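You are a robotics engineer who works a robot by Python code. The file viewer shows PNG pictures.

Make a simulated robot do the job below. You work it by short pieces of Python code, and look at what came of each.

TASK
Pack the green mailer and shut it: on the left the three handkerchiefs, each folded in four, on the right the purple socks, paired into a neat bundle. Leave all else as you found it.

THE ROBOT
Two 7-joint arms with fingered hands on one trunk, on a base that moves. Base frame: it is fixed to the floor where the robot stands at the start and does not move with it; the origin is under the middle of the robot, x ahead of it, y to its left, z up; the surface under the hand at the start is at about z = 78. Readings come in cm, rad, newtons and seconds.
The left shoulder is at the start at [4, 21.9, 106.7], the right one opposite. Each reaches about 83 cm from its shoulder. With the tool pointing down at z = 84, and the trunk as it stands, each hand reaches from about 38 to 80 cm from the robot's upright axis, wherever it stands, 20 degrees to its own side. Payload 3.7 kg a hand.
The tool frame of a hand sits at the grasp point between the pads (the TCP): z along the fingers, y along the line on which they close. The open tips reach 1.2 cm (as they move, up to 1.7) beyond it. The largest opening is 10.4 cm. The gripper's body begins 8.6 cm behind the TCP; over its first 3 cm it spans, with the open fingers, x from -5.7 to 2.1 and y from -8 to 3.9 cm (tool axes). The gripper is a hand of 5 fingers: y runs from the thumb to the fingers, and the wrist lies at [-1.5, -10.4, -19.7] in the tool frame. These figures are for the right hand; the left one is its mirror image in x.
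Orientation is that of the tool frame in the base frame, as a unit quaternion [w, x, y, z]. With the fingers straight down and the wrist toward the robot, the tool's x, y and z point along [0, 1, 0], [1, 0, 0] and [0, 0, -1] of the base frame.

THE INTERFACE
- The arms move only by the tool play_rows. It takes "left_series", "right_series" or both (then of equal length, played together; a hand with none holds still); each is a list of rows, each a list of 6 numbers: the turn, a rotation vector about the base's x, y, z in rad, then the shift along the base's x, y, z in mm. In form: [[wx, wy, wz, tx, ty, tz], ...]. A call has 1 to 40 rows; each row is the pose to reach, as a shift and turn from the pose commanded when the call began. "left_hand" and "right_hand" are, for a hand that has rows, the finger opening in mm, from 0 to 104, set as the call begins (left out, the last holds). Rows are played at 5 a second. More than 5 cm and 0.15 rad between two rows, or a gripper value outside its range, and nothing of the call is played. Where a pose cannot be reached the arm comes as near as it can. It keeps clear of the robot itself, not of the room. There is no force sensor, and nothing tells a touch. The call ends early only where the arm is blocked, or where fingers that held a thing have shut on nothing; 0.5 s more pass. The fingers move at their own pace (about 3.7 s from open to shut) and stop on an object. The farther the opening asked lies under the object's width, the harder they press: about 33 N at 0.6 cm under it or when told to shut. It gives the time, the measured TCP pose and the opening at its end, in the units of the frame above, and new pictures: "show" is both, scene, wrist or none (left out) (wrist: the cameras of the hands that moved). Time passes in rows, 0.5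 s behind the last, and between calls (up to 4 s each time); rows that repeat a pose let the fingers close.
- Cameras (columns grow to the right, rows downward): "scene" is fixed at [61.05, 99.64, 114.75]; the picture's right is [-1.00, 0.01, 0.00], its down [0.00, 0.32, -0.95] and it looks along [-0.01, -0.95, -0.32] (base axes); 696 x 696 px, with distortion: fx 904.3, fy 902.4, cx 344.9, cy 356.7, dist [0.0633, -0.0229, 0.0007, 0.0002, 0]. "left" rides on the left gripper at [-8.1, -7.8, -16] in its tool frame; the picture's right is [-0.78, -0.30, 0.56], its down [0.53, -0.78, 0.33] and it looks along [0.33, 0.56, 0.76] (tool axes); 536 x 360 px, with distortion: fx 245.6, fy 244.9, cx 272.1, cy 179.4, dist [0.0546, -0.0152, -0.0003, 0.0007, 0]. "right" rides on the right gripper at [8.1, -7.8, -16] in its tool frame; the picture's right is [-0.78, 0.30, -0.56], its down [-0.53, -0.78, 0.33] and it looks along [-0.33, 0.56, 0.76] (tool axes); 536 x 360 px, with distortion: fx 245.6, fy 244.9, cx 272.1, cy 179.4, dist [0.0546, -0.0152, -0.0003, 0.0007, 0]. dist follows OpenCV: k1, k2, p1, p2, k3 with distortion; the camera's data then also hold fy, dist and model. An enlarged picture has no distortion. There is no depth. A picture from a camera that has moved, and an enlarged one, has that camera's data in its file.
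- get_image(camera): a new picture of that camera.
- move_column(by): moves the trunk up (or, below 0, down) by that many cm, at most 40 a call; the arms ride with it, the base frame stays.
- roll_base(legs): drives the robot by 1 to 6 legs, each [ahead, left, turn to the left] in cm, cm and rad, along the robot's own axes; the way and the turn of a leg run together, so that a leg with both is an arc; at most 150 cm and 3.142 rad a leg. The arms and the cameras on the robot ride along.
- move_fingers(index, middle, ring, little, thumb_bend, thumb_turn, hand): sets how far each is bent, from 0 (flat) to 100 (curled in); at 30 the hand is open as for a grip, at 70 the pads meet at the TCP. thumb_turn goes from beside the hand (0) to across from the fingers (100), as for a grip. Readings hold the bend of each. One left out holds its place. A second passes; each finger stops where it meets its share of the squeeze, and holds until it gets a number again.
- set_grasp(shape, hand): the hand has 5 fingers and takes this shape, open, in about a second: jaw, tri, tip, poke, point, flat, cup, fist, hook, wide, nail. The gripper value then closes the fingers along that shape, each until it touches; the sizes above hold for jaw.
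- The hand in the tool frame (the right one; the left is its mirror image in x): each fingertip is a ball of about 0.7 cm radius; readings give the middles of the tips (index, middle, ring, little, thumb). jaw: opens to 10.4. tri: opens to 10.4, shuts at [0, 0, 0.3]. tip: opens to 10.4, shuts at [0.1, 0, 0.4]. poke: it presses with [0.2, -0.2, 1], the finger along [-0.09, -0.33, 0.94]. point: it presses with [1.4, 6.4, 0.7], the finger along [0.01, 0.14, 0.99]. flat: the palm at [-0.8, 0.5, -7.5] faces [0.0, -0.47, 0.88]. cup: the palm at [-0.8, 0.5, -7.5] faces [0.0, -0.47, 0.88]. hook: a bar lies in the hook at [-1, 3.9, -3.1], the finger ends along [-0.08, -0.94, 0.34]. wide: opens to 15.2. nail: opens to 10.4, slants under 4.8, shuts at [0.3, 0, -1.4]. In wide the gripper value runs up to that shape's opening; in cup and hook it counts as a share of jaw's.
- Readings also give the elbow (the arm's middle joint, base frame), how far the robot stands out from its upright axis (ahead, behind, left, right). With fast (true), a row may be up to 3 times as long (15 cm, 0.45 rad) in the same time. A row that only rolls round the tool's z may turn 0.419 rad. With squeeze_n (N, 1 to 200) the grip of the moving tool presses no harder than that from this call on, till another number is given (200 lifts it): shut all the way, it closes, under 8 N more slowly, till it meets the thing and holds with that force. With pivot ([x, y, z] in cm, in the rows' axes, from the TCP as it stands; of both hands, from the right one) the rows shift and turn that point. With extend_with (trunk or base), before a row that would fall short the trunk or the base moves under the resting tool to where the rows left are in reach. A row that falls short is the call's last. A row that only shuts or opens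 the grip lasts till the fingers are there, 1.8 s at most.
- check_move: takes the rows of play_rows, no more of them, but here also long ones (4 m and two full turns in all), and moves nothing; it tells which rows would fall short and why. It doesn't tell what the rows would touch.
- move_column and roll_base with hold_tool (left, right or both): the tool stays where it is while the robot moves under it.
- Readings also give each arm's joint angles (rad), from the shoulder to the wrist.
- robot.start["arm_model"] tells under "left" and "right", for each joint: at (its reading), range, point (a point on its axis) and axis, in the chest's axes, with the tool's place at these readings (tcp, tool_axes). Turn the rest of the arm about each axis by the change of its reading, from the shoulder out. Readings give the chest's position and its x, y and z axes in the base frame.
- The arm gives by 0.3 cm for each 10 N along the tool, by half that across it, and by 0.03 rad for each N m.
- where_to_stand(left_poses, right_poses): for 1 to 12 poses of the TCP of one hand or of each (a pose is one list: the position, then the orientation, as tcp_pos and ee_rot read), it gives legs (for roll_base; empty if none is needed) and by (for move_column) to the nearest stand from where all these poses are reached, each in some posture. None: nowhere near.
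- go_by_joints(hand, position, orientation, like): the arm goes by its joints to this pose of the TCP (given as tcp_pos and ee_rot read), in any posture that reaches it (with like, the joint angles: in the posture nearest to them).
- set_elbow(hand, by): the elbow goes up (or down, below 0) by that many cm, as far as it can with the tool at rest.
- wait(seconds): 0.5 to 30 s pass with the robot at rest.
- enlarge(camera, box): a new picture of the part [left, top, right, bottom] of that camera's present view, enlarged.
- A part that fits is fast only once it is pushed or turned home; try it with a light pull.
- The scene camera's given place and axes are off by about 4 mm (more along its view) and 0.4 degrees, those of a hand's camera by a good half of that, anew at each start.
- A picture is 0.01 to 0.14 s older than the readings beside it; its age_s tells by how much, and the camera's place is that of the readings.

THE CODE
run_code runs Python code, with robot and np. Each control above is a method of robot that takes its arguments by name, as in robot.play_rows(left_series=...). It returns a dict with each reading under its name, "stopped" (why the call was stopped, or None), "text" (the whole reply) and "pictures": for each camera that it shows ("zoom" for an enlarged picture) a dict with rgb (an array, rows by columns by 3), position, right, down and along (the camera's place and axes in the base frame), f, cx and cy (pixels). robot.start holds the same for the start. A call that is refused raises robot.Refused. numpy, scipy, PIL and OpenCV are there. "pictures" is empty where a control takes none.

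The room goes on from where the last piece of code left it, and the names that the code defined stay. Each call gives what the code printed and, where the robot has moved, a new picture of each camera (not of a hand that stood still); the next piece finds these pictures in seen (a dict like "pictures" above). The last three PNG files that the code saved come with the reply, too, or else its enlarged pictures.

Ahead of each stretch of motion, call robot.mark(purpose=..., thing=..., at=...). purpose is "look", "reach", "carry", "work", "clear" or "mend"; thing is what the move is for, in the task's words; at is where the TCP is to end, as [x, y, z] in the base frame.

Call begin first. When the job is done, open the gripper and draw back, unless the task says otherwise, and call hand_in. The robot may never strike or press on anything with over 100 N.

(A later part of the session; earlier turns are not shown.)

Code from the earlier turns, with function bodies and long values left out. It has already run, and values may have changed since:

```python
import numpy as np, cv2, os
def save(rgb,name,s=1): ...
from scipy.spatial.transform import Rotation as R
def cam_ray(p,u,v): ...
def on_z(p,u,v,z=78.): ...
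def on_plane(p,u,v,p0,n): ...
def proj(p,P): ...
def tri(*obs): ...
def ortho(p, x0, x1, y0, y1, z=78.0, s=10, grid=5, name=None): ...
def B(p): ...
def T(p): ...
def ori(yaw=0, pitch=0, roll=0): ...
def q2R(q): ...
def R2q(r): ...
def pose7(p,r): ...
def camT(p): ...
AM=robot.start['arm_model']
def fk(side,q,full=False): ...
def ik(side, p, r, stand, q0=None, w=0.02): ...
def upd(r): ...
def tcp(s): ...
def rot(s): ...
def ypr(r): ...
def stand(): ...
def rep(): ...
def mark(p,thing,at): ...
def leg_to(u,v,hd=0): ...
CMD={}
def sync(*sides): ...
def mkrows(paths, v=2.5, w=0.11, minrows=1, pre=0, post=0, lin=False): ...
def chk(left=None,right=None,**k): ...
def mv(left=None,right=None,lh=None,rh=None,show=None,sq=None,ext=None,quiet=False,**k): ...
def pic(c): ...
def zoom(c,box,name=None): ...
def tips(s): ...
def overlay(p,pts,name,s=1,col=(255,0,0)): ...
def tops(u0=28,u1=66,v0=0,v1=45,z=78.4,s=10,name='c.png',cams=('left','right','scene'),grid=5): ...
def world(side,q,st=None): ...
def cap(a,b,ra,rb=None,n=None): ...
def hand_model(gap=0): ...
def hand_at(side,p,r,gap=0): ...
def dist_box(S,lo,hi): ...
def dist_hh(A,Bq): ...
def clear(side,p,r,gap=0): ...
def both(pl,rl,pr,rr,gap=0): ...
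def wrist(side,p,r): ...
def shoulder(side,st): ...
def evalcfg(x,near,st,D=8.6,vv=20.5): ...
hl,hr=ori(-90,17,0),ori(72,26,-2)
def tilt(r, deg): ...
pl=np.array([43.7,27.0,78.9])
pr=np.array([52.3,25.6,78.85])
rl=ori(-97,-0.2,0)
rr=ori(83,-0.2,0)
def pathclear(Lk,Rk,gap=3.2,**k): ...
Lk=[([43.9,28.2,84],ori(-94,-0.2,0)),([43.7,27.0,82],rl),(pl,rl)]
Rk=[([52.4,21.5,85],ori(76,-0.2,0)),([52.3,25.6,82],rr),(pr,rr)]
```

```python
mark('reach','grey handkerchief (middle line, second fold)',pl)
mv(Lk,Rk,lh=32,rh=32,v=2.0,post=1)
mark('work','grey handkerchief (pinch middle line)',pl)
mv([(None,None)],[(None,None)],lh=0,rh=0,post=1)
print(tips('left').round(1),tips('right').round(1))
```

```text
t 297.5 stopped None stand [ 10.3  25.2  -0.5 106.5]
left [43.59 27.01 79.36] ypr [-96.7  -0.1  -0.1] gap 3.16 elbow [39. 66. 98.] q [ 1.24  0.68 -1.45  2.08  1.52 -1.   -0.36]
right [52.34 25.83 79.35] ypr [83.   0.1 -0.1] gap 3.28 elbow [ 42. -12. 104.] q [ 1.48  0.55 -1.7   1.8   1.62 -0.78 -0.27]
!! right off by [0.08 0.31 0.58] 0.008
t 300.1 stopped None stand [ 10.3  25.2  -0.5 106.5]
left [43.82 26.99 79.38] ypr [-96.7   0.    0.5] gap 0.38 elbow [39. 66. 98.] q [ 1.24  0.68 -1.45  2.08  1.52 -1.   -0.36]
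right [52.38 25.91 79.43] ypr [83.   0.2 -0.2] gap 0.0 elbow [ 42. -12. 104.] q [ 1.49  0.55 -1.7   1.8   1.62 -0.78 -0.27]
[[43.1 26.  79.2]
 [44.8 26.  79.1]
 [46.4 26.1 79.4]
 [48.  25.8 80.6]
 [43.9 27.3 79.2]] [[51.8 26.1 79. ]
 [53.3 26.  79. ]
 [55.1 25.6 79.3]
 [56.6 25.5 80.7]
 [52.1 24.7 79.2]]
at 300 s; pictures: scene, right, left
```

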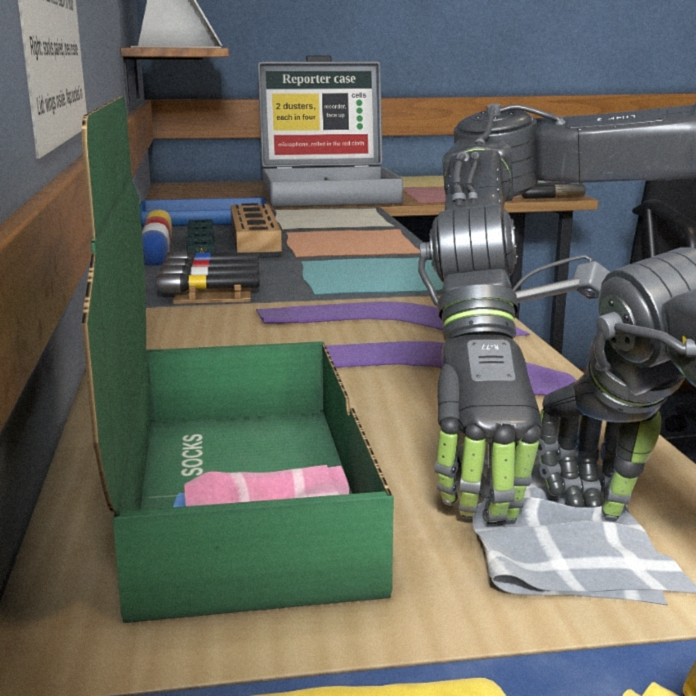

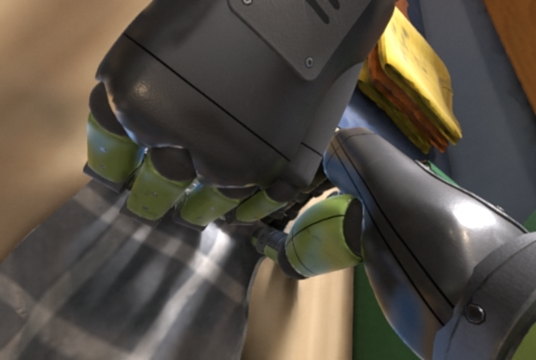

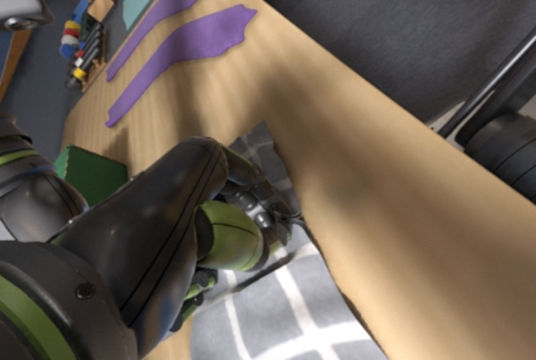

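```python
mark('carry','grey handkerchief (lift by the middle line)',[44,26.5,86])
mv([([43.8,26.9,81.5],ori(-96,1,0)),([44.0,26.3,86],ori(-91,6,0))],[([52.4,25.8,81.5],ori(84,1,0)),([52.7,26.0,86],ori(87,6,0))],v=1.8)
```

```text
t 302.0 stopped None stand [ 10.3  25.2  -0.5 106.6]
left [43.98 26.39 86.03] ypr [-90.8   6.    0.1] gap 0.3 elbow [ 38.  67. 101.] q [ 1.32  0.74 -1.35  2.16  1.59 -0.97 -0.22]
right [52.74 26.12 85.99] ypr [86.9  6.1 -0.2] gap 0.0 elbow [ 41. -13. 105.] q [ 1.52  0.6  -1.56  1.81  1.8  -0.85 -0.42]
at 302 s; pictures: scene, right, left
```

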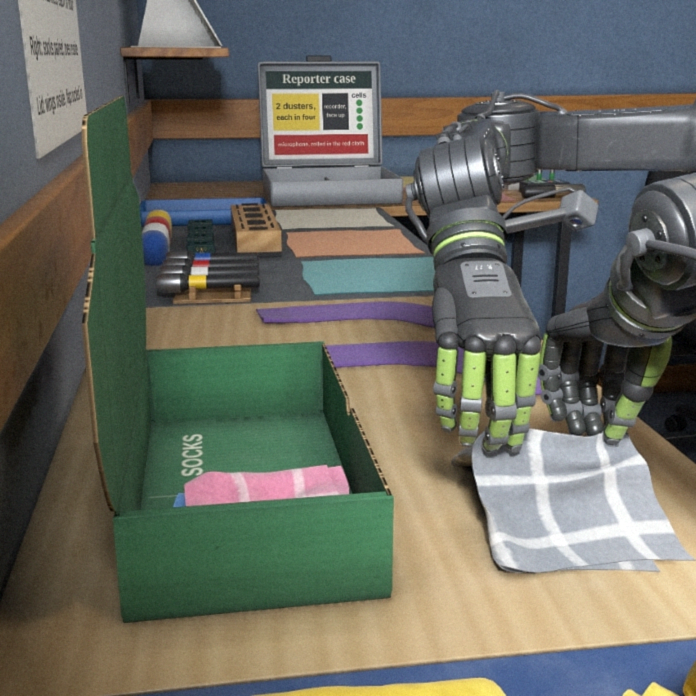

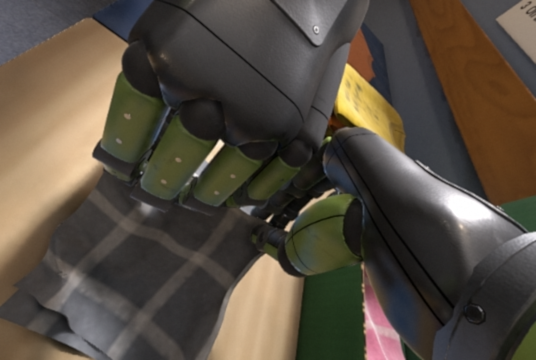

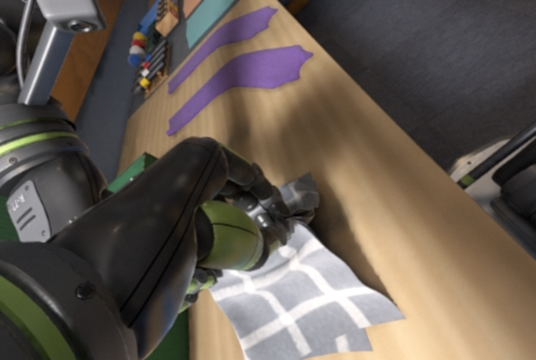

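```python
z2=zoom('scene',[420,380,696,600],'b.png')
z1=zoom('right',[150,150,350,330],'a.png')
z3=zoom('left',[220,160,420,360],'c.png')
```

```text
at 302 s; pictures: b.png, a.png, c.png
```

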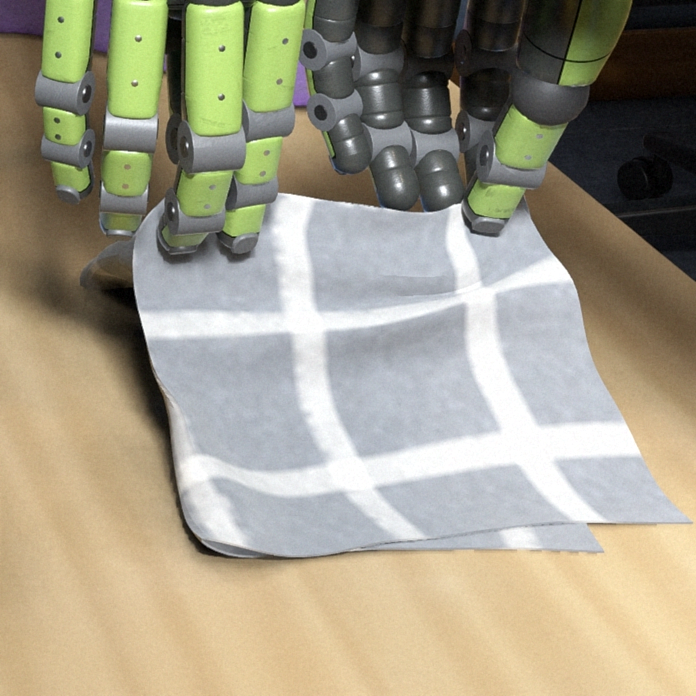

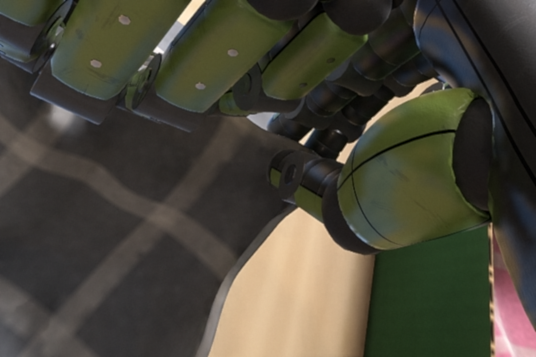

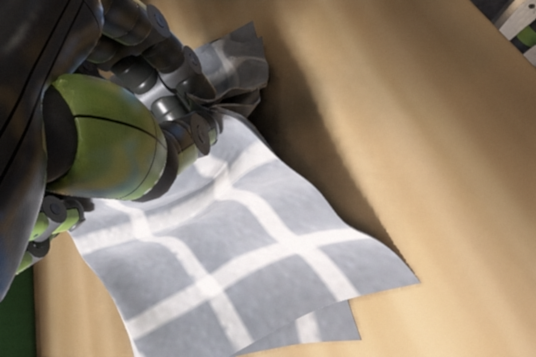

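```python
du=0.4
L1=[([46.6,26.3,93],ori(-90,12,0)),([54,30,101.5],hl),([66.6+du,39.8,101],hl)]
R1=[([55.3,26.3,93],ori(80,16,-1)),([62.7,30.3,101.5],hr),([75.2+du,40.3,101],hr)]
pathclear(L1,R1,gap=0.3,v=3)
print(chk(L1,R1)['text'][:100])
for a,b in zip([[66.9,39.8,95],[67,33,91.3],[67.1,27,87.5],[67.1,22.8,84.5],[67.1,20.9,83]],[[75.6,40.3,95],[75.8,33,91.3],[75.9,26.9,87.5],[75.9,22.6,84.5],[75.9,20.7,82.9]]):
    both(np.array(a)+[du,0,0],hl,np.array(b)+[du,0,0],hr,0.3)
```

```text
[44.2 26.3 87.4] [52.9 26.  87.4]  L {'front': 14.5, 'back': 32.1, 'lid': 30.7, 'left': 16.9, 'right': 27.2} 
 R {'front': 6.0, 'back': 23.4, 'lid': 23.1, 'left': 9.6, 'right': 19.6}  hh 1.1
[45.1 26.3 90. ] [53.8 26.1 90. ]  L {'front': 14.2, 'back': 31.5, 'lid': 29.9, 'left': 16.6, 'right': 27.3} 
 R {'front': 6.6, 'back': 23.0, 'lid': 22.2, 'left': 10.4, 'right': 20.5}  hh 1.0
[46.4 26.3 92.5] [55.1 26.3 92.5]  L {'front': 14.1, 'back': 30.8, 'lid': 28.7, 'left': 16.5, 'right': 27.5} 
 R {'front': 7.7, 'back': 22.5, 'lid': 21.1, 'left': 11.0, 'right': 21.4}  hh 0.9
[47.6 26.5 95. ] [56.3 26.6 95. ]  L {'front': 14.5, 'back': 30.3, 'lid': 27.5, 'left': 16.7, 'right': 28.1} 
 R {'front': 9.1, 'back': 22.3, 'lid': 19.9, 'left': 11.9, 'right': 22.6}  hh 0.8
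[49.  27.2 97.3] [57.7 27.3 97.3]  L {'front': 15.2, 'back': 29.9, 'lid': 26.2, 'left': 17.0, 'right': 29.1} 
 R {'front': 10.8, 'back': 22.3, 'lid': 18.6, 'left': 12.8, 'right': 24.0}  hh 0.7
[50.6 28.  99.4] [59.3 28.2 99.4]  L {'front': 15.9, 'back': 29.4, 'lid': 24.8, 'left': 17.4, 'right': 30.3} 
 R {'front': 12.4, 'back': 22.3, 'lid': 17.1, 'left': 13.8, 'right': 25.3}  hh 0.7
[ 52.5  29.1 101.1] [ 61.2  29.4 101.1]  L {'front': 16.2, 'back': 28.6, 'lid': 23.1, 'left': 17.3, 'right': 31.5} 
 R {'front': 13.4, 'back': 22.0, 'lid': 15.2, 'left': 14.6, 'right': 26.2}  hh 0.6
[ 54.8  30.5 101.5] [ 63.5  30.8 101.5]  L {'front': 15.6, 'back': 26.9, 'lid': 21.1, 'left': 16.3, 'right': 32.3} 
 R {'front': 13.6, 'back': 20.8, 'lid': 13.0, 'left': 14.3, 'right': 26.2}  hh 0.6
[ 57.1  32.  101.5] [ 65.8  32.4 101.5]  L {'front': 14.9, 'back': 25.1, 'lid': 18.9, 'left': 15.2, 'right': 33.3} 
 R {'front': 13.7, 'back': 19.2, 'lid': 10.7, 'left': 13.9, 'right': 26.6}  hh 0.6
[ 59.4  33.7 101.4] [ 68.   34.1 101.4]  L {'front': 14.3, 'back': 23.4, 'lid': 16.6, 'left': 14.3, 'right': 34.5} 
 R {'front': 14.1, 'back': 17.9, 'lid': 8.5, 'left': 13.6, 'right': 27.3}  hh 0.5
[ 61.6  35.4 101.4] [ 70.2  35.9 101.4]  L {'front': 13.8, 'back': 21.7, 'lid': 14.4, 'left': 13.8, 'right': 35.8} 
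 R {'front': 14.8, 'back': 16.7, 'lid': 6.3, 'left': 13.5, 'right': 28.1}  hh 0.5
[ 63.7  37.2 101.3] [ 72.4  37.6 101.3]  L {'front': 13.7, 'back': 20.2, 'lid': 12.3, 'left': 13.7, 'right': 37.3} 
 R {'front': 15.7, 'back': 15.7, 'lid': 4.1, 'left': 13.4, 'right': 29.0}  hh 0.5
[ 65.9  38.9 101.1] [ 74.5  39.4 101.1]  L {'front': 14.0, 'back': 18.9, 'lid': 10.1, 'left': 13.9, 'right': 38.7} 
 R {'front': 16.7, 'back': 15.2, 'lid': 2.0, 'left': 13.6, 'right': 29.9}  hh 0.5
[ 67.   39.8 101. ] [ 75.6  40.3 101. ]  L {'front': 14.3, 'back': 18.3, 'lid': 9.0, 'left': 14.0, 'right': 39.5} 
 R {'front': 17.3, 'back': 14.8, 'lid': 0.9, 'left': 13.7, 'right': 30.3}  hh 0.5
16 rows: every row is in reach
left fingertips at the last pose, as now bent (base frame): [[59.9, 48.2, 101.1], [61.6, 48.7, 100.7], [63.1, 49.3, 101.1], [64.7, 49.7, 102.3], [60.3, 49.7, 100.6]]
right fingertips at the last pose, as now bent (base frame): [[68.1, 51.7, 100.8], [69.8, 51.3, 100.7], [71.6, 50.5, 101.0], [72.9, 49.9, 102.3], [68.5, 50.2, 100.4]]
every row is in reach
left fingertips at the last pose, as now bent (base frame): [[59.9, 48.2, 101.
 L {'front': 8.7, 'back': 13.7, 'lid': 8.7, 'left': 8.3, 'right': 37.2} 
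 R {'front': 13.2, 'back': 9.5, 'lid': 0.5, 'left': 8.1, 'right': 25.8}  hh 0.5
 L {'front': 4.8, 'back': 10.7, 'lid': 8.6, 'left': 3.6, 'right': 29.6} 
 R {'front': 11.1, 'back': 5.0, 'lid': 0.3, 'left': 4.0, 'right': 18.2}  hh 0.8
 L {'front': 2.4, 'back': 9.1, 'lid': 7.6, 'left': 4.0, 'right': 22.9} 
 R {'front': 9.3, 'back': 1.9, 'lid': 0.2, 'left': 6.1, 'right': 11.6}  hh 0.8
 L {'front': 1.8, 'back': 8.7, 'lid': 7.6, 'left': 5.9, 'right': 18.3} 
 R {'front': 6.9, 'back': 0.2, 'lid': 0.2, 'left': 9.7, 'right': 7.0}  hh 0.9
 L {'front': 1.5, 'back': 8.5, 'lid': 7.6, 'left': 5.6, 'right': 16.3} 
 R {'front': 5.4, 'back': -0.0, 'lid': 0.2, 'left': 11.4, 'right': 4.9}  hh 0.9
at 302 s; pictures: scene
```

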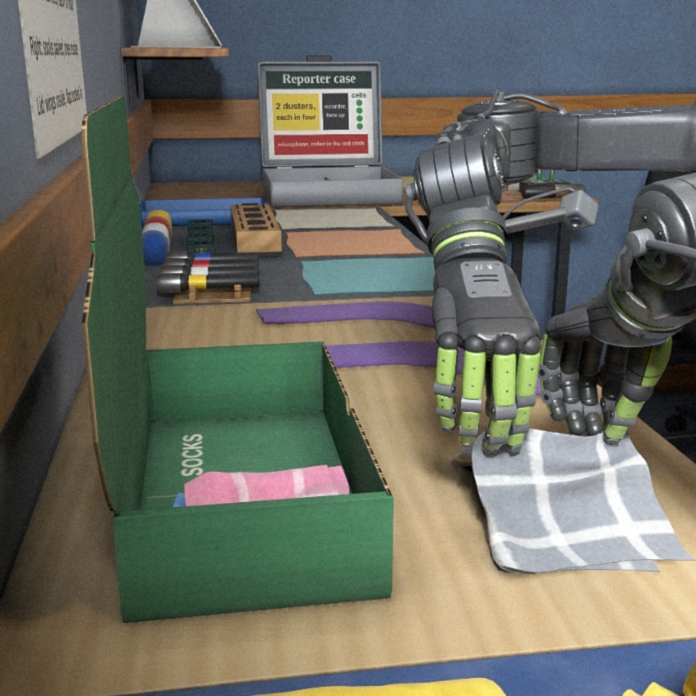

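```python
du=0.1
L1=[([46.6,26.3,93],ori(-90,12,0)),([54,30,101.5],hl),([66.6+du,39.8,101],hl)]
R1=[([55.3,26.3,93],ori(80,16,-1)),([62.7,30.3,101.5],hr),([75.2+du,40.3,101],hr)]
mark('carry','grey handkerchief (to the left half of the mailer)',[66.7,39.8,101])
mv(L1,R1,v=2.4)
```

```text
t 306.6 stopped None stand [ 10.3  25.2  -0.5 106.5]
left [ 66.73  40.02 100.99] ypr [-89.9  17.   -0.1] gap 0.28 elbow [ 42.  64. 107.] q [ 1.54  0.6  -1.08  1.02  2.14 -1.52 -1.05]
right [ 75.39  40.24 101.01] ypr [71.9 25.9 -2.1] gap 0.0 elbow [ 45.   8. 110.] q [ 1.66 -0.09 -1.38  0.52  2.2  -0.88 -0.88]
at 307 s; pictures: scene, right, left
```

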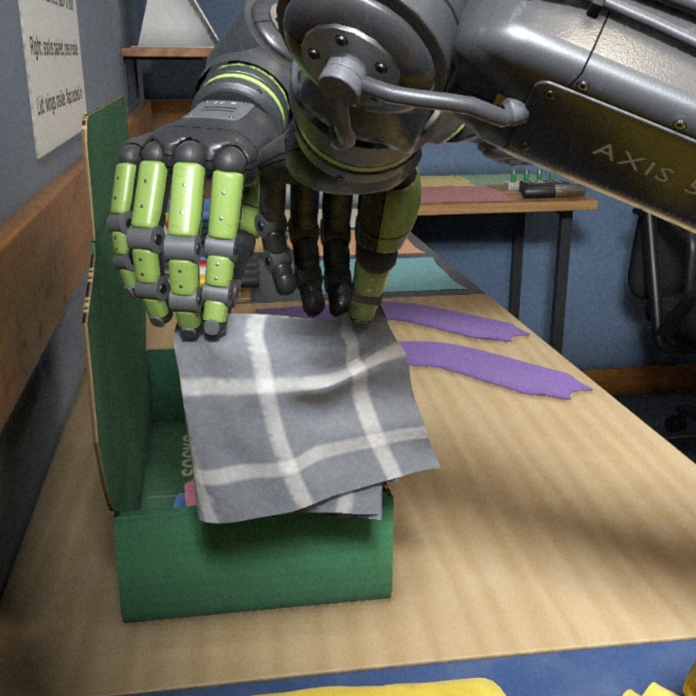

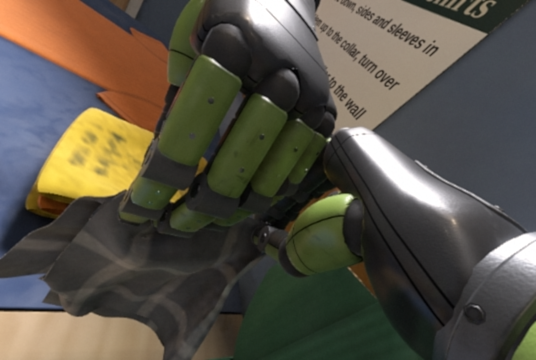

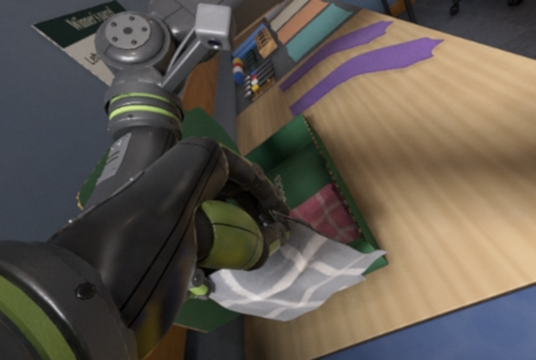

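```python
ps={c:pic(c) for c in ('left','right','scene')}
print('overshoot corner',tri((ps['scene'],439,467),(ps['left'],388,251)))
print('r',tri((ps['scene'],439,467),(ps['right'],0,277)))
print('fold corner',tri((ps['scene'],205,522),(ps['left'],290,321)))
z2=zoom('scene',[150,280,470,560],'b.png')
z1=zoom('right',[0,160,280,360],'a.png')
z3=zoom('left',[200,170,420,340],'c.png')
```

```text
overshoot corner (array([61.45, 40.18, 90.46]), [0.17, 0.17])
r (array([61.83, 40.1 , 90.32]), [0.56, 0.56])
fold corner (array([75.43, 41.19, 88.1 ]), [0.36, 0.36])
at 307 s; pictures: b.png, a.png, c.png
```

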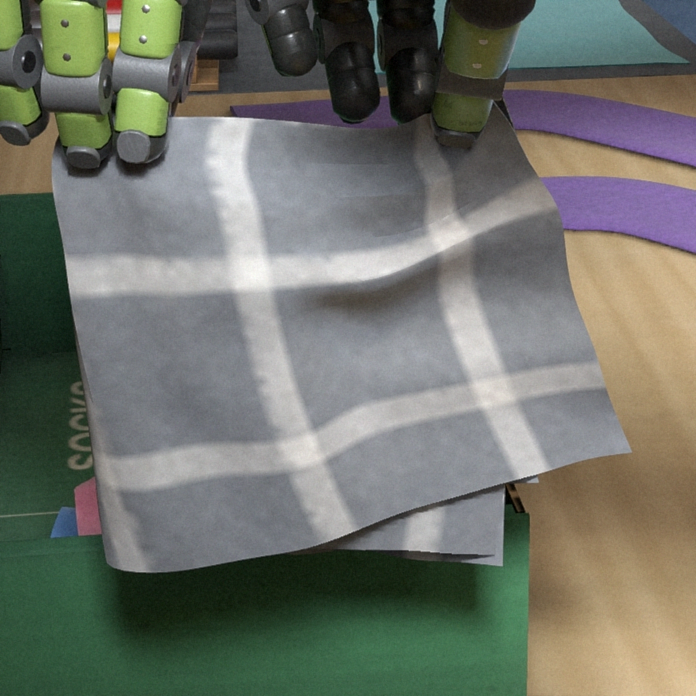

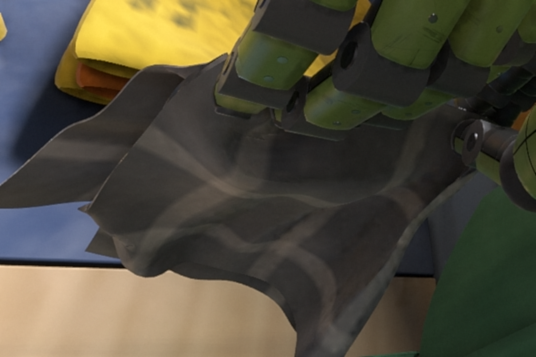

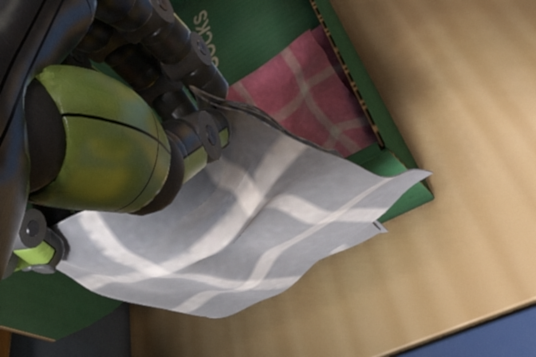

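```python
L2=[(p,hl) for p in ([67.1,39.9,94],[67.3,33.2,90.3],[67.4,27.3,87.2],[67.4,22.9,84.4],[67.4,20.7,83])]
R2=[(p,hr) for p in ([75.7,40.3,95.4],[75.9,32.6,91.5],[76,26,87.5],[76,21.5,84.4],[76,19.3,82.9])]
pathclear(L2,R2,gap=0.3,v=3)
print(chk(L2,R2)['text'][:100])
```

```text
[66.8 39.8 99.6] [75.4 40.3 99.9]  L {'front': 12.9, 'back': 17.4, 'lid': 9.2, 'left': 12.7, 'right': 38.9} 
 R {'front': 16.3, 'back': 14.0, 'lid': 1.1, 'left': 12.7, 'right': 29.5}  hh 0.5
[66.9 39.9 96.7] [75.5 40.3 97.7]  L {'front': 10.2, 'back': 15.1, 'lid': 9.1, 'left': 9.9, 'right': 37.8} 
 R {'front': 14.7, 'back': 12.0, 'lid': 0.9, 'left': 10.5, 'right': 27.8}  hh 0.8
[67.1 39.9 93.8] [75.7 40.3 95.2]  L {'front': 7.7, 'back': 13.1, 'lid': 8.9, 'left': 7.2, 'right': 36.9} 
 R {'front': 13.1, 'back': 9.7, 'lid': 0.8, 'left': 8.2, 'right': 26.0}  hh 1.0
[67.2 37.9 92.2] [75.8 38.  93.6]  L {'front': 5.6, 'back': 11.6, 'lid': 8.8, 'left': 5.0, 'right': 34.5} 
 R {'front': 12.0, 'back': 7.5, 'lid': 0.7, 'left': 5.9, 'right': 23.2}  hh 1.0
[67.3 35.5 91.3] [75.9 35.3 92.6]  L {'front': 4.7, 'back': 10.8, 'lid': 8.7, 'left': 3.6, 'right': 32.0} 
 R {'front': 11.5, 'back': 6.3, 'lid': 0.6, 'left': 4.8, 'right': 20.7}  hh 1.0
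[67.3 33.2 90.3] [75.9 32.6 91.5]  L {'front': 3.9, 'back': 10.3, 'lid': 8.7, 'left': 2.6, 'right': 29.5} 
 R {'front': 11.0, 'back': 5.3, 'lid': 0.6, 'left': 4.4, 'right': 18.1}  hh 1.1
[67.3 31.  89.2] [75.9 30.1 90.1]  L {'front': 3.1, 'back': 9.8, 'lid': 8.4, 'left': 2.6, 'right': 27.1} 
 R {'front': 10.2, 'back': 4.0, 'lid': 0.5, 'left': 4.3, 'right': 15.5}  hh 1.1
[67.4 28.8 88. ] [76.  27.7 88.6]  L {'front': 2.5, 'back': 9.4, 'lid': 7.9, 'left': 3.0, 'right': 24.8} 
 R {'front': 9.4, 'back': 2.8, 'lid': 0.5, 'left': 5.6, 'right': 12.9}  hh 1.2
[67.4 26.6 86.8] [76.  25.2 87. ]  L {'front': 2.2, 'back': 9.0, 'lid': 7.7, 'left': 3.9, 'right': 22.3} 
 R {'front': 8.8, 'back': 1.7, 'lid': 0.5, 'left': 7.7, 'right': 10.3}  hh 1.2
[67.4 24.3 85.3] [76.  22.9 85.4]  L {'front': 1.9, 'back': 8.9, 'lid': 7.7, 'left': 4.8, 'right': 19.8} 
 R {'front': 7.8, 'back': 0.6, 'lid': 0.5, 'left': 9.6, 'right': 7.9}  hh 1.2
[67.4 21.9 83.8] [76.  20.5 83.7]  L {'front': 1.5, 'back': 8.7, 'lid': 7.7, 'left': 5.8, 'right': 17.4} 
 R {'front': 6.2, 'back': 0.4, 'lid': 0.5, 'left': 11.7, 'right': 5.7}  hh 1.2
[67.4 20.7 83. ] [76.  19.3 82.9]  L {'front': 1.4, 'back': 8.6, 'lid': 7.7, 'left': 5.7, 'right': 16.1} 
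 R {'front': 5.4, 'back': 0.3, 'lid': 0.5, 'left': 12.8, 'right': 4.7}  hh 1.2
14 rows: every row is in reach
left fingertips at the last pose, as now bent (base frame): [[63.2, 29.3, 83.0], [64.8, 29.9, 82.7], [66.4, 30.4, 83.1], [67.9, 30.8, 84.3], [63.6, 30.7, 82.7]]
right fingertips at the last pose, as now bent (base frame): [[71.9, 30.9, 82.7], [73.3, 30.5, 82.5], [75.1, 29.8, 82.9], [76.4, 29.2, 84.2], [72.2, 29.5, 82.3]]
every row is in reach
left fingertips at the last pose, as now bent (base frame): [[63.2, 29.3, 83.0
at 307 s; pictures: scene
```

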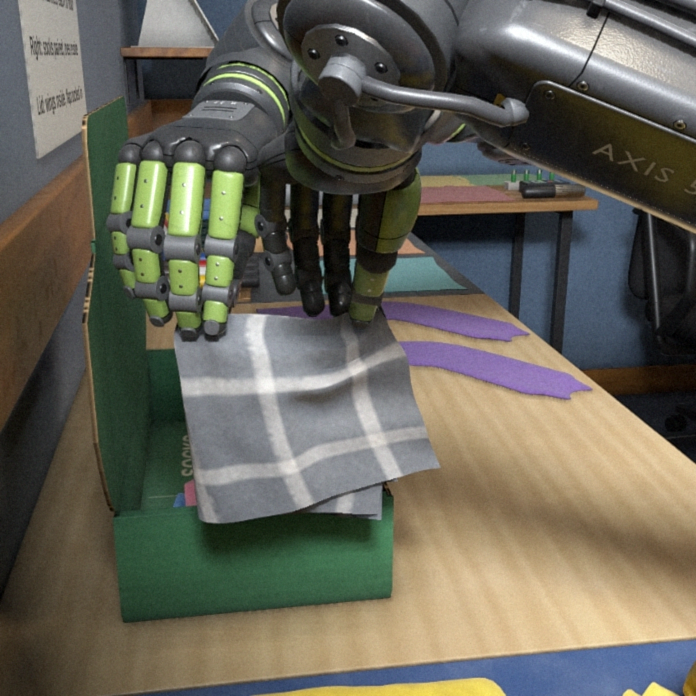

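```python
mark('carry','grey handkerchief (lay on the stack in the mailer)',[67.4,20.7,83])
mv(L2,R2,v=1.8)
```

```text
t 311.1 stopped None stand [ 10.3  25.2  -0.5 106.6]
left [67.41 20.7  82.93] ypr [-90.   16.7  -0.1] gap 0.28 elbow [44. 53. 98.] q [ 1.26  0.24 -1.19  0.96  1.95 -1.1  -1.09]
right [75.96 19.19 82.93] ypr [71.7 26.1 -1.8] gap 0.0 elbow [43. -7. 98.] q [ 1.26  0.37 -1.22  0.78  2.21 -0.93 -1.28]
at 311 s; pictures: scene, right, left
```

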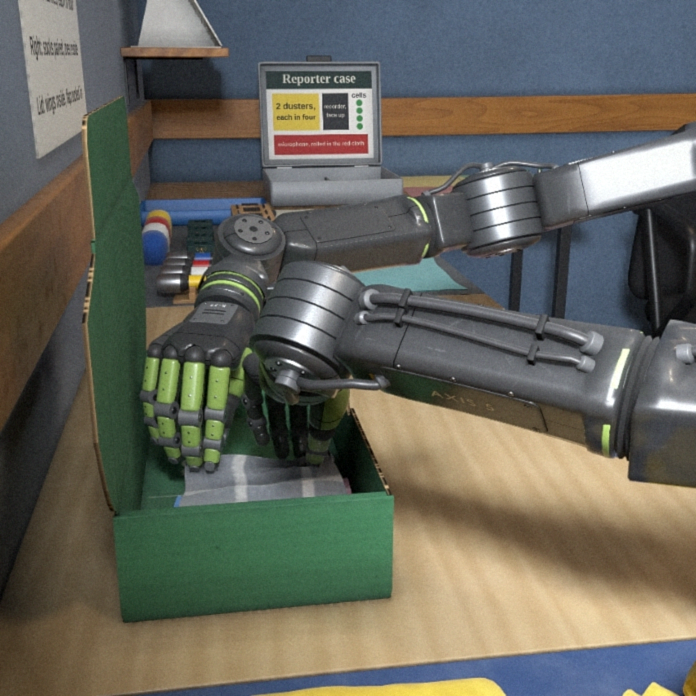

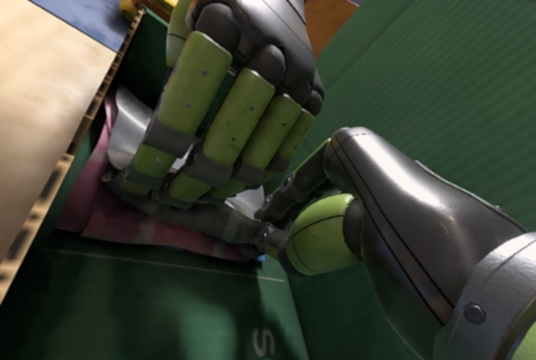

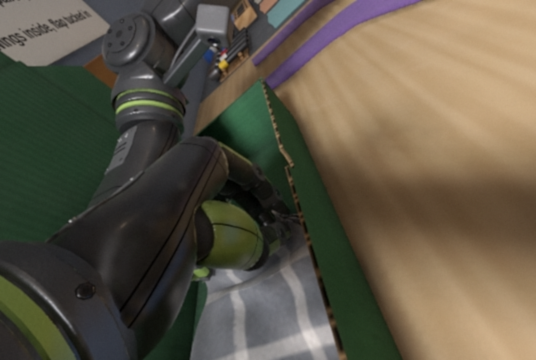

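```python
mark('clear','grey handkerchief',[64,30,96])
L3=[([67.3,20.5,85.3],hl),([67.1,23,90],hl),([64,30,96],ori(-70,15,5))]
R3=[([75.8,19.1,85.3],hr),([75.3,18,90],hr),([72,11,96],ori(50,24,-2))]
mv(L3,R3,lh=20,rh=20,pre=2,v=2.2)
tops(58,86,-2,40,z=82,s=11,grid=2)
```

```text
t 315.3 stopped None stand [ 10.3  25.2  -0.5 106.8]
left [63.95 30.01 95.92] ypr [-70.   14.7   5. ] gap 1.88 elbow [ 40.  66. 105.] q [ 1.47  0.69 -1.24  1.64  1.7  -0.95 -0.34]
right [71.99 11.05 96.02] ypr [49.9 23.8 -1.7] gap 2.06 elbow [ 37. -19. 108.] q [ 1.6   0.83 -1.51  1.48  1.89 -0.62 -0.38]
at 315 s; pictures: scene, right, left, c.png
```

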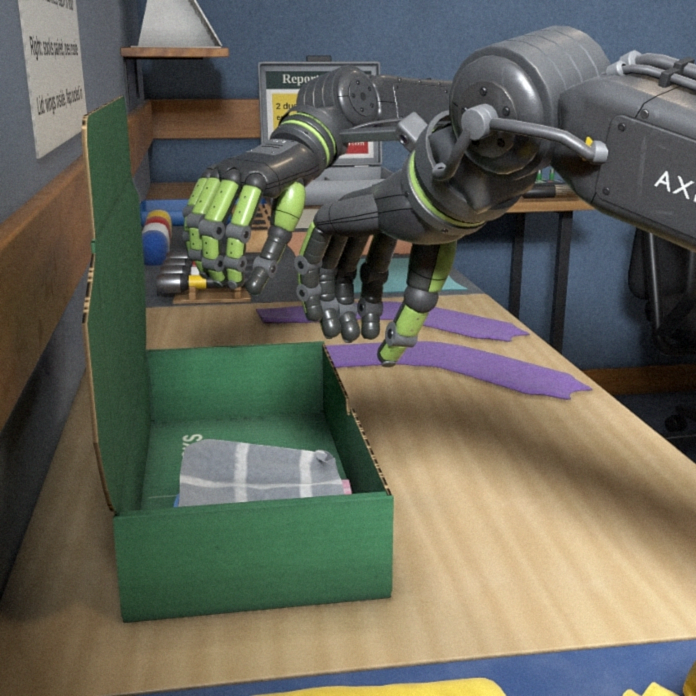

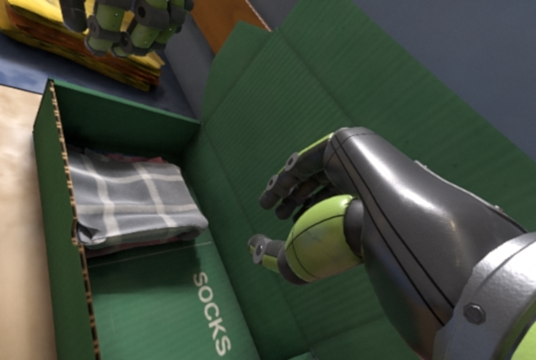

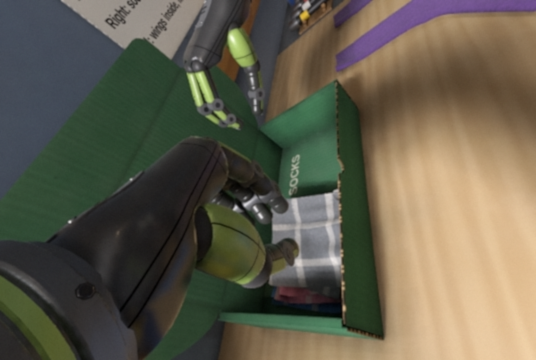

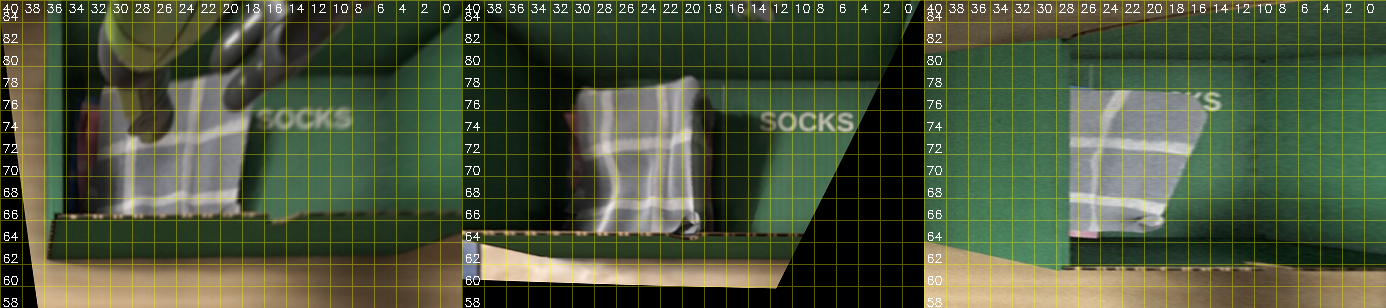

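```python
z1=zoom('right',[50,120,250,280],'a.png')
z2=zoom('left',[250,170,380,330],'b.png')
z3=zoom('scene',[0,0,170,170],'c.png')
```

```text
at 315 s; pictures: a.png, b.png, c.png
```

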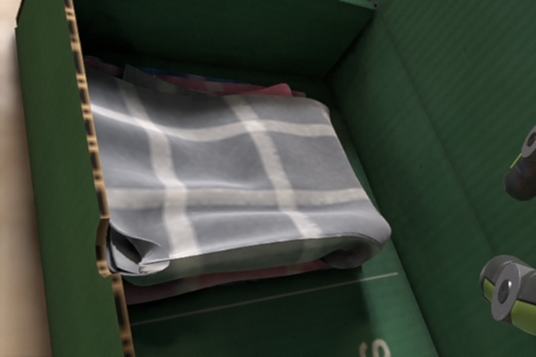

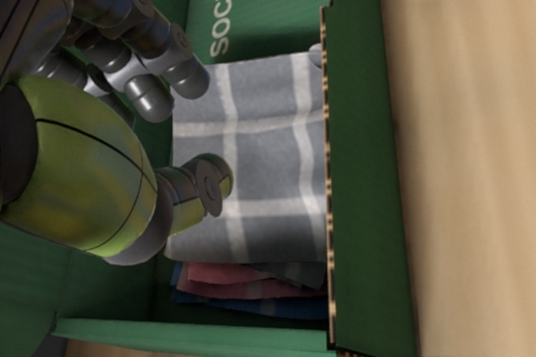

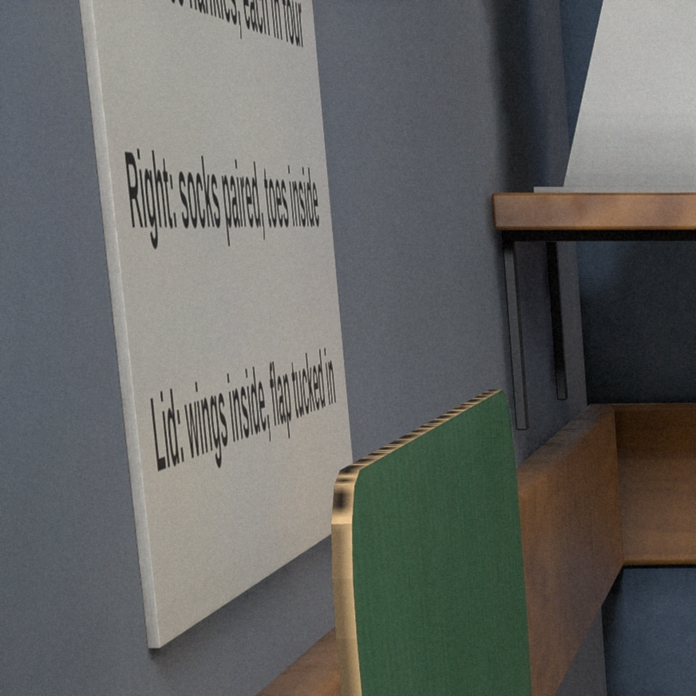

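```python
ps={c:pic(c) for c in ('left','right','scene')}
zs=zoom('scene',[240,270,620,420],'a.png')
save(np.hstack([ortho(zs,28,72,-48,2,s=14,z=78.3,grid=5),ortho(ps['left'],28,72,-48,2,s=14,z=78.3,grid=5)]),'c.png')
```

```text
at 315 s; pictures: a.png, c.png
```

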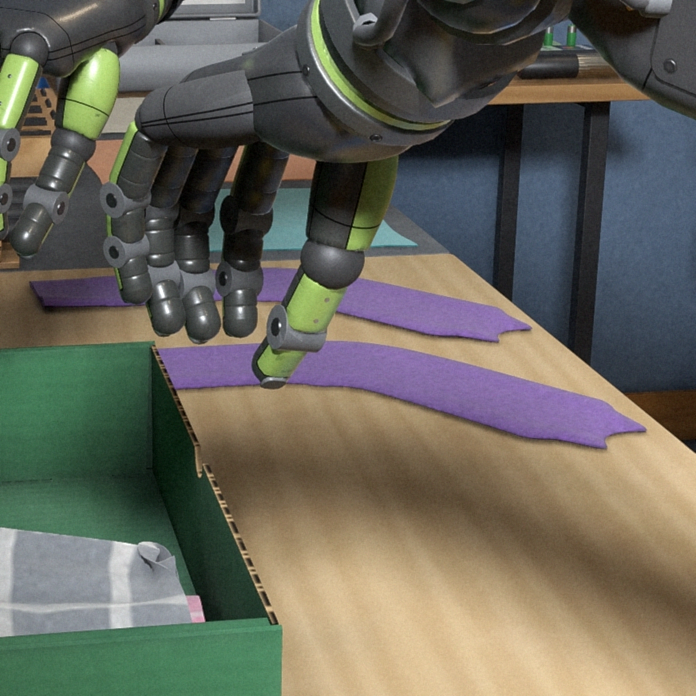

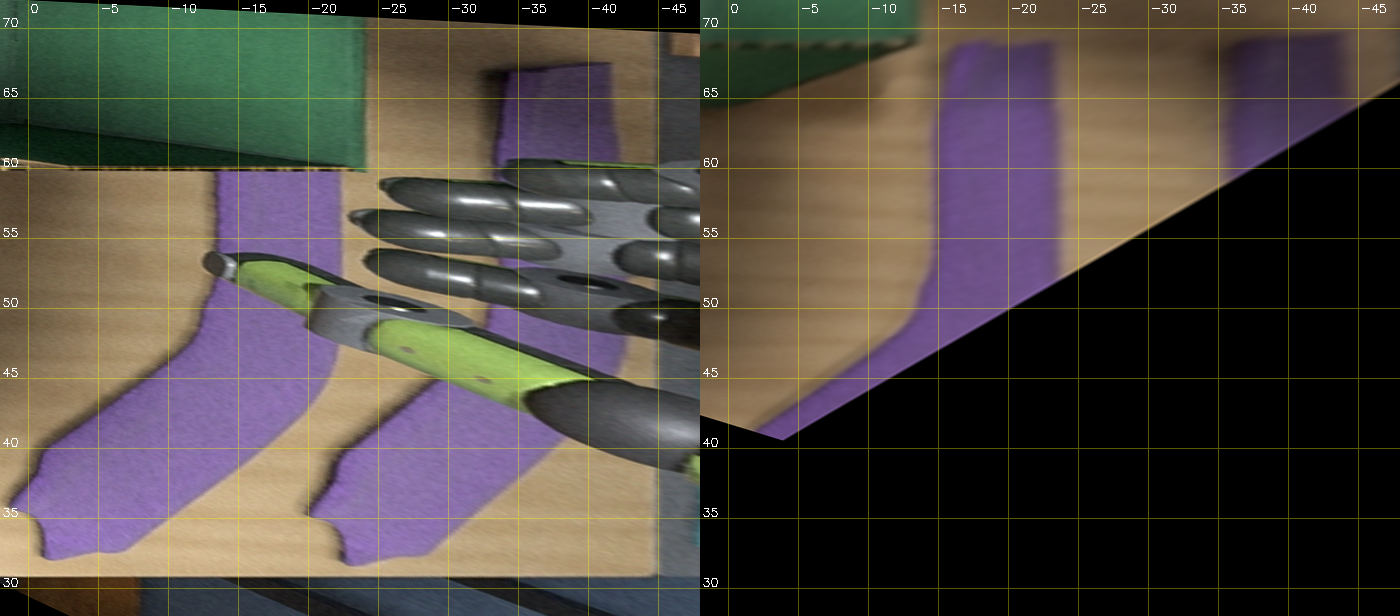

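```python
print([np.round(AM[s]['range'],2).tolist() for s in ('left',)])
ql=np.array([1.47,0.69,-1.24,1.64,1.7,-0.95,-0.34]); qr=np.array([1.6,0.83,-1.51,1.48,1.89,-0.62,-0.38])
poses=[('left',[36.5,-26,79],ori(-49)),('left',[37,-5.5,79],ori(-49)),('left',[37,-10,92],ori(-49)),('left',[56,-18,82],ori(-10,20)),('right',[65.5,-38.5,79],ori(0)),('right',[65.5,-18.5,79],ori(0)),('right',[43,-14,83],ori(20,-15)),('left',[72,9,81],ori(-60,15))]
for st in [(-2,-17,0,106.7),(0,-20,0,106.7),(2,-22,0,106.7),(0,-22,12,106.7),(2,-25,12,106.7)]:
    print(st)
    for s,p,r in poses:
        q,e,el=ik(s,p,r,st,ql if s=='left' else qr)
        print('  ',s,p,round(e,2),q.round(2),el.round(0))
```

```text
[[[-1.15, 2.97], [-0.4, 2.57], [-2.57, 2.57], [0.03, 2.51], [-2.86, 2.86], [-2.01, 2.01], [-3.0, 3.0]]]
(-2, -17, 0, 106.7)
   left [36.5, -26, 79] 0.0 [ 1.12  0.29 -1.39  1.97  0.75 -1.29  0.77] [30. 12. 94.]
   left [37, -5.5, 79] 0.0 [ 1.09  0.98 -1.33  2.23  1.02 -1.    0.42] [19. 30. 98.]
   left [37, -10, 92] 0.0 [ 1.49  0.83 -1.29  2.23  1.32 -1.22  0.58] [ 25.  27. 106.]
   left [56, -18, 82] 0.0 [ 1.01  0.31 -1.19  1.69  0.2  -1.28  1.07] [28. 13. 91.]
   right [65.5, -38.5, 79] 0.0 [ 1.51  0.55 -1.75  1.12  1.16 -0.85  0.79] [ 30. -54. 105.]
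   right [65.5, -18.5, 79] 0.0 [ 1.54  0.06 -1.85  0.86  1.17 -0.93  1.04] [ 34. -39. 105.]
   right [43, -14, 83] 0.0 [ 1.71  0.26 -1.8   1.71  1.31 -1.2   1.18] [ 33. -45. 111.]
   left [72, 9, 81] 4.06 [ 1.36  0.3  -0.67  0.13  1.62 -1.13 -1.48] [ 32.  13. 102.]
(0, -20, 0, 106.7)
   left [36.5, -26, 79] 0.0 [ 1.08  0.38 -1.37  2.1   0.73 -1.33  0.78] [31. 12. 93.]
   left [37, -5.5, 79] 0.0 [ 1.08  1.12 -1.35  2.3   1.05 -0.94  0.38] [ 18.  29. 100.]
   left [37, -10, 92] 0.0 [ 1.48  0.96 -1.27  2.32  1.37 -1.21  0.54] [ 24.  27. 106.]
   left [56, -18, 82] 0.0 [ 0.96  0.41 -1.14  1.83  0.2  -1.31  1.05] [29. 13. 90.]
   right [65.5, -38.5, 79] 0.0 [ 1.48  0.55 -1.69  1.25  1.05 -0.93  0.91] [ 32. -57. 104.]
   right [65.5, -18.5, 79] 0.0 [ 1.54  0.03 -1.84  0.93  1.11 -0.99  1.14] [ 36. -41. 105.]
   right [43, -14, 83] 0.0 [ 1.71  0.17 -1.8   1.71  1.31 -1.22  1.27] [ 35. -46. 111.]
   left [72, 9, 81] 3.35 [ 1.36  0.36 -0.76  0.13  1.73 -1.19 -1.52] [ 34.  12. 102.]
(2, -22, 0, 106.7)
   left [36.5, -26, 79] 0.0 [ 1.04  0.44 -1.36  2.21  0.7  -1.36  0.8 ] [32. 11. 92.]
   left [37, -5.5, 79] 0.0 [ 1.08  1.23 -1.37  2.36  1.06 -0.88  0.36] [ 17.  29. 101.]
   left [37, -10, 92] 0.0 [ 1.48  1.06 -1.25  2.4   1.41 -1.19  0.52] [ 23.  26. 106.]
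   left [56, -18, 82] 0.0 [ 0.91  0.48 -1.12  1.94  0.19 -1.34  1.05] [29. 13. 90.]
   right [65.5, -38.5, 79] 0.0 [ 1.46  0.56 -1.65  1.36  0.97 -1.    1.  ] [ 34. -59. 103.]
   right [65.5, -18.5, 79] 0.0 [ 1.53  0.02 -1.81  1.01  1.05 -1.05  1.22] [ 38. -43. 105.]
   right [43, -14, 83] 0.0 [ 1.72  0.11 -1.79  1.73  1.3  -1.24  1.34] [ 37. -46. 111.]
   left [72, 9, 81] 2.54 [ 1.36  0.4  -0.72  0.13  1.7  -1.25 -1.54] [ 35.  11. 102.]
(0, -22, 12, 106.7)
   left [36.5, -26, 79] 0.0 [ 1.13  0.24 -1.43  1.98  0.82 -1.23  0.64] [26. 11. 94.]
   left [37, -5.5, 79] 0.0 [ 1.17  0.89 -1.39  2.13  1.18 -0.95  0.18] [14. 27. 99.]
   left [37, -10, 92] 0.0 [ 1.52  0.75 -1.33  2.16  1.43 -1.15  0.37] [ 19.  25. 106.]
   left [56, -18, 82] 0.0 [ 1.    0.21 -1.19  1.67  0.25 -1.19  0.94] [24. 10. 91.]
   right [65.5, -38.5, 79] 0.0 [ 1.42  0.86 -1.61  1.5   0.93 -1.03  1.05] [ 35. -61. 103.]
   right [65.5, -18.5, 79] 0.0 [ 1.5   0.33 -1.73  1.2   0.95 -1.13  1.3 ] [ 40. -45. 104.]
   right [43, -14, 83] 0.0 [ 1.68  0.37 -1.77  1.85  1.25 -1.32  1.41] [ 40. -46. 110.]
   left [72, 9, 81] 6.69 [ 1.39  0.16 -1.15  0.13  2.07 -1.05 -1.54] [ 29.  10. 102.]
(2, -25, 12, 106.7)
   left [36.5, -26, 79] 0.0 [ 1.1   0.34 -1.41  2.11  0.81 -1.26  0.64] [26. 11. 93.]
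   left [37, -5.5, 79] 0.0 [ 1.17  1.02 -1.4   2.18  1.23 -0.9   0.11] [ 13.  26. 100.]
   left [37, -10, 92] 0.0 [ 1.51  0.88 -1.31  2.23  1.48 -1.14  0.32] [ 18.  24. 106.]
   left [56, -18, 82] 0.0 [ 0.95  0.31 -1.15  1.79  0.25 -1.21  0.91] [25. 10. 90.]
   right [65.5, -38.5, 79] 0.0 [ 1.4   0.83 -1.59  1.58  0.87 -1.11  1.15] [ 37. -63. 103.]
   right [65.5, -18.5, 79] 0.0 [ 1.5   0.27 -1.74  1.23  0.93 -1.18  1.37] [ 42. -46. 104.]
   right [43, -14, 83] 0.0 [ 1.7   0.27 -1.78  1.83  1.26 -1.33  1.49] [ 42. -46. 110.]
   left [72, 9, 81] 6.09 [ 1.39  0.22 -1.15  0.13  2.09 -1.11 -1.57] [ 31.   8. 102.]
at 315 s; pictures: none, as the robot has not moved
```

```python
mark('reach','purple socks',[62.7,-35.2,96])
upd(robot.roll_base(legs=[leg_to(1,-21)])); sync(); rep()
ps=tops(28,72,-48,2,z=78.3,s=9,grid=5)
save(np.hstack([ps[0]['rgb'],ps[1]['rgb']]),'a.png')
```

```text
t 318.6 stopped None stand [  1.  -21.7   0.3 106.8]
left [ 54.78 -15.96  95.94] ypr [-69.3  14.7   5. ] gap 1.88 elbow [ 30.  20. 105.] q [ 1.47  0.69 -1.24  1.64  1.7  -0.95 -0.34]
right [ 63.04 -34.93  96.03] ypr [50.7 23.9 -1.7] gap 2.06 elbow [ 28. -65. 108.] q [ 1.6   0.83 -1.51  1.48  1.89 -0.62 -0.38]
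at 319 s; pictures: scene, right, left, c.png, a.png
```

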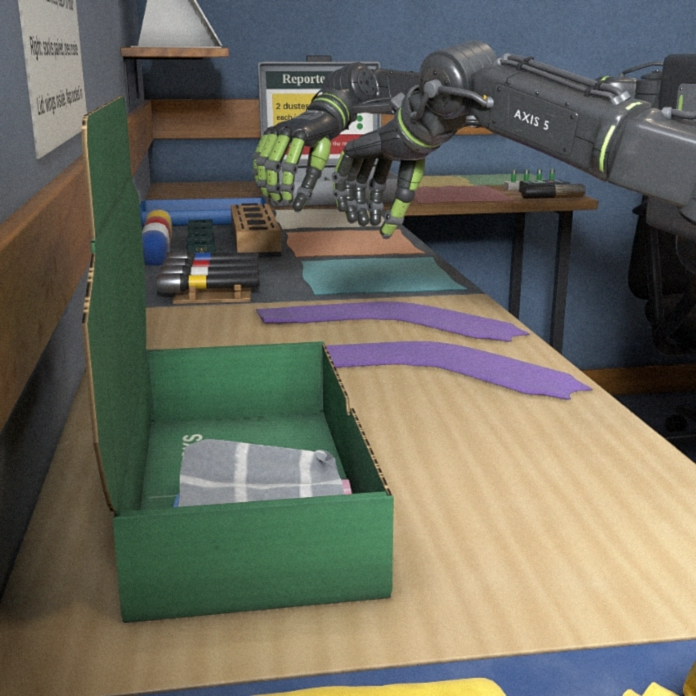

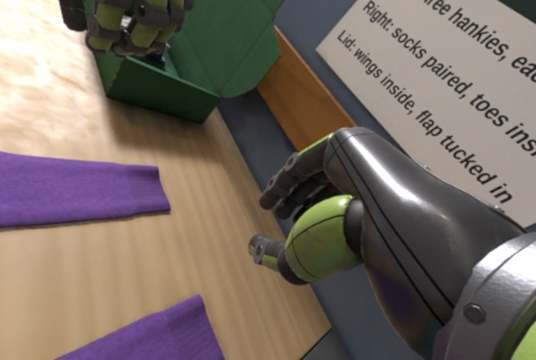

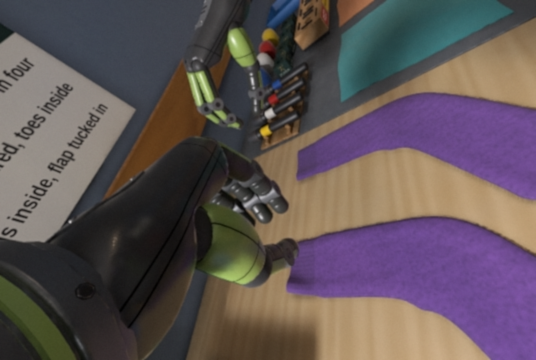

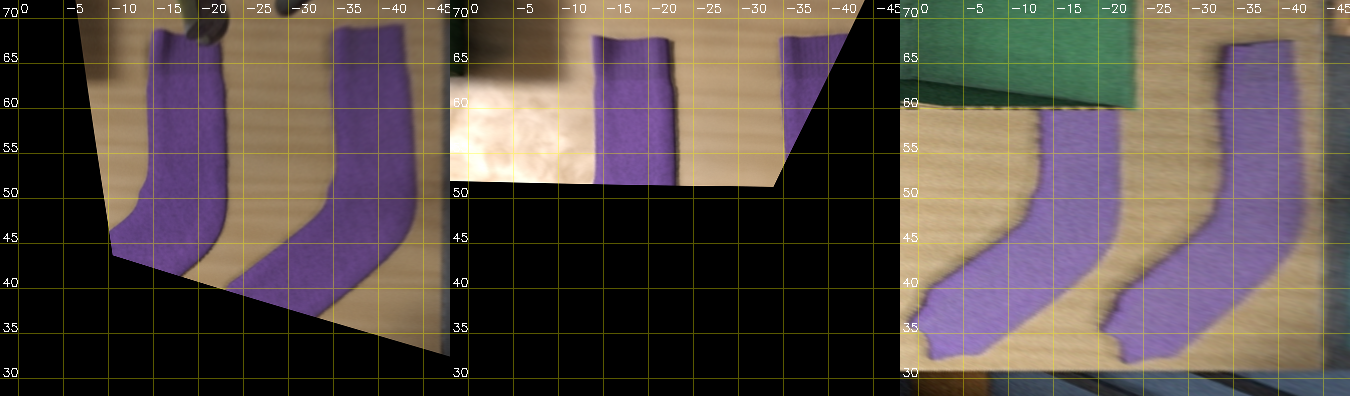

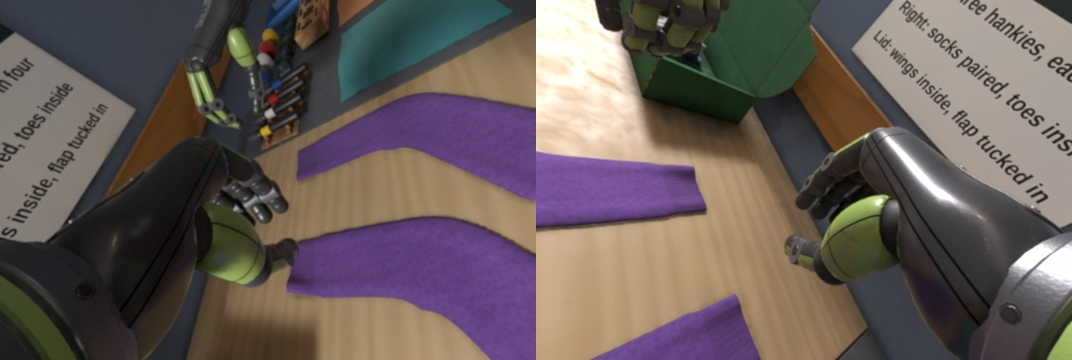

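```python
z1=zoom('right',[90,140,210,230],'a.png')
z2=zoom('scene',[470,300,610,410],'b.png')
z3=zoom('scene',[240,285,340,345],'c.png')
SOCK0=[pic(c) for c in ('left','right','scene')]
```

```text
at 319 s; pictures: a.png, b.png, c.png
```

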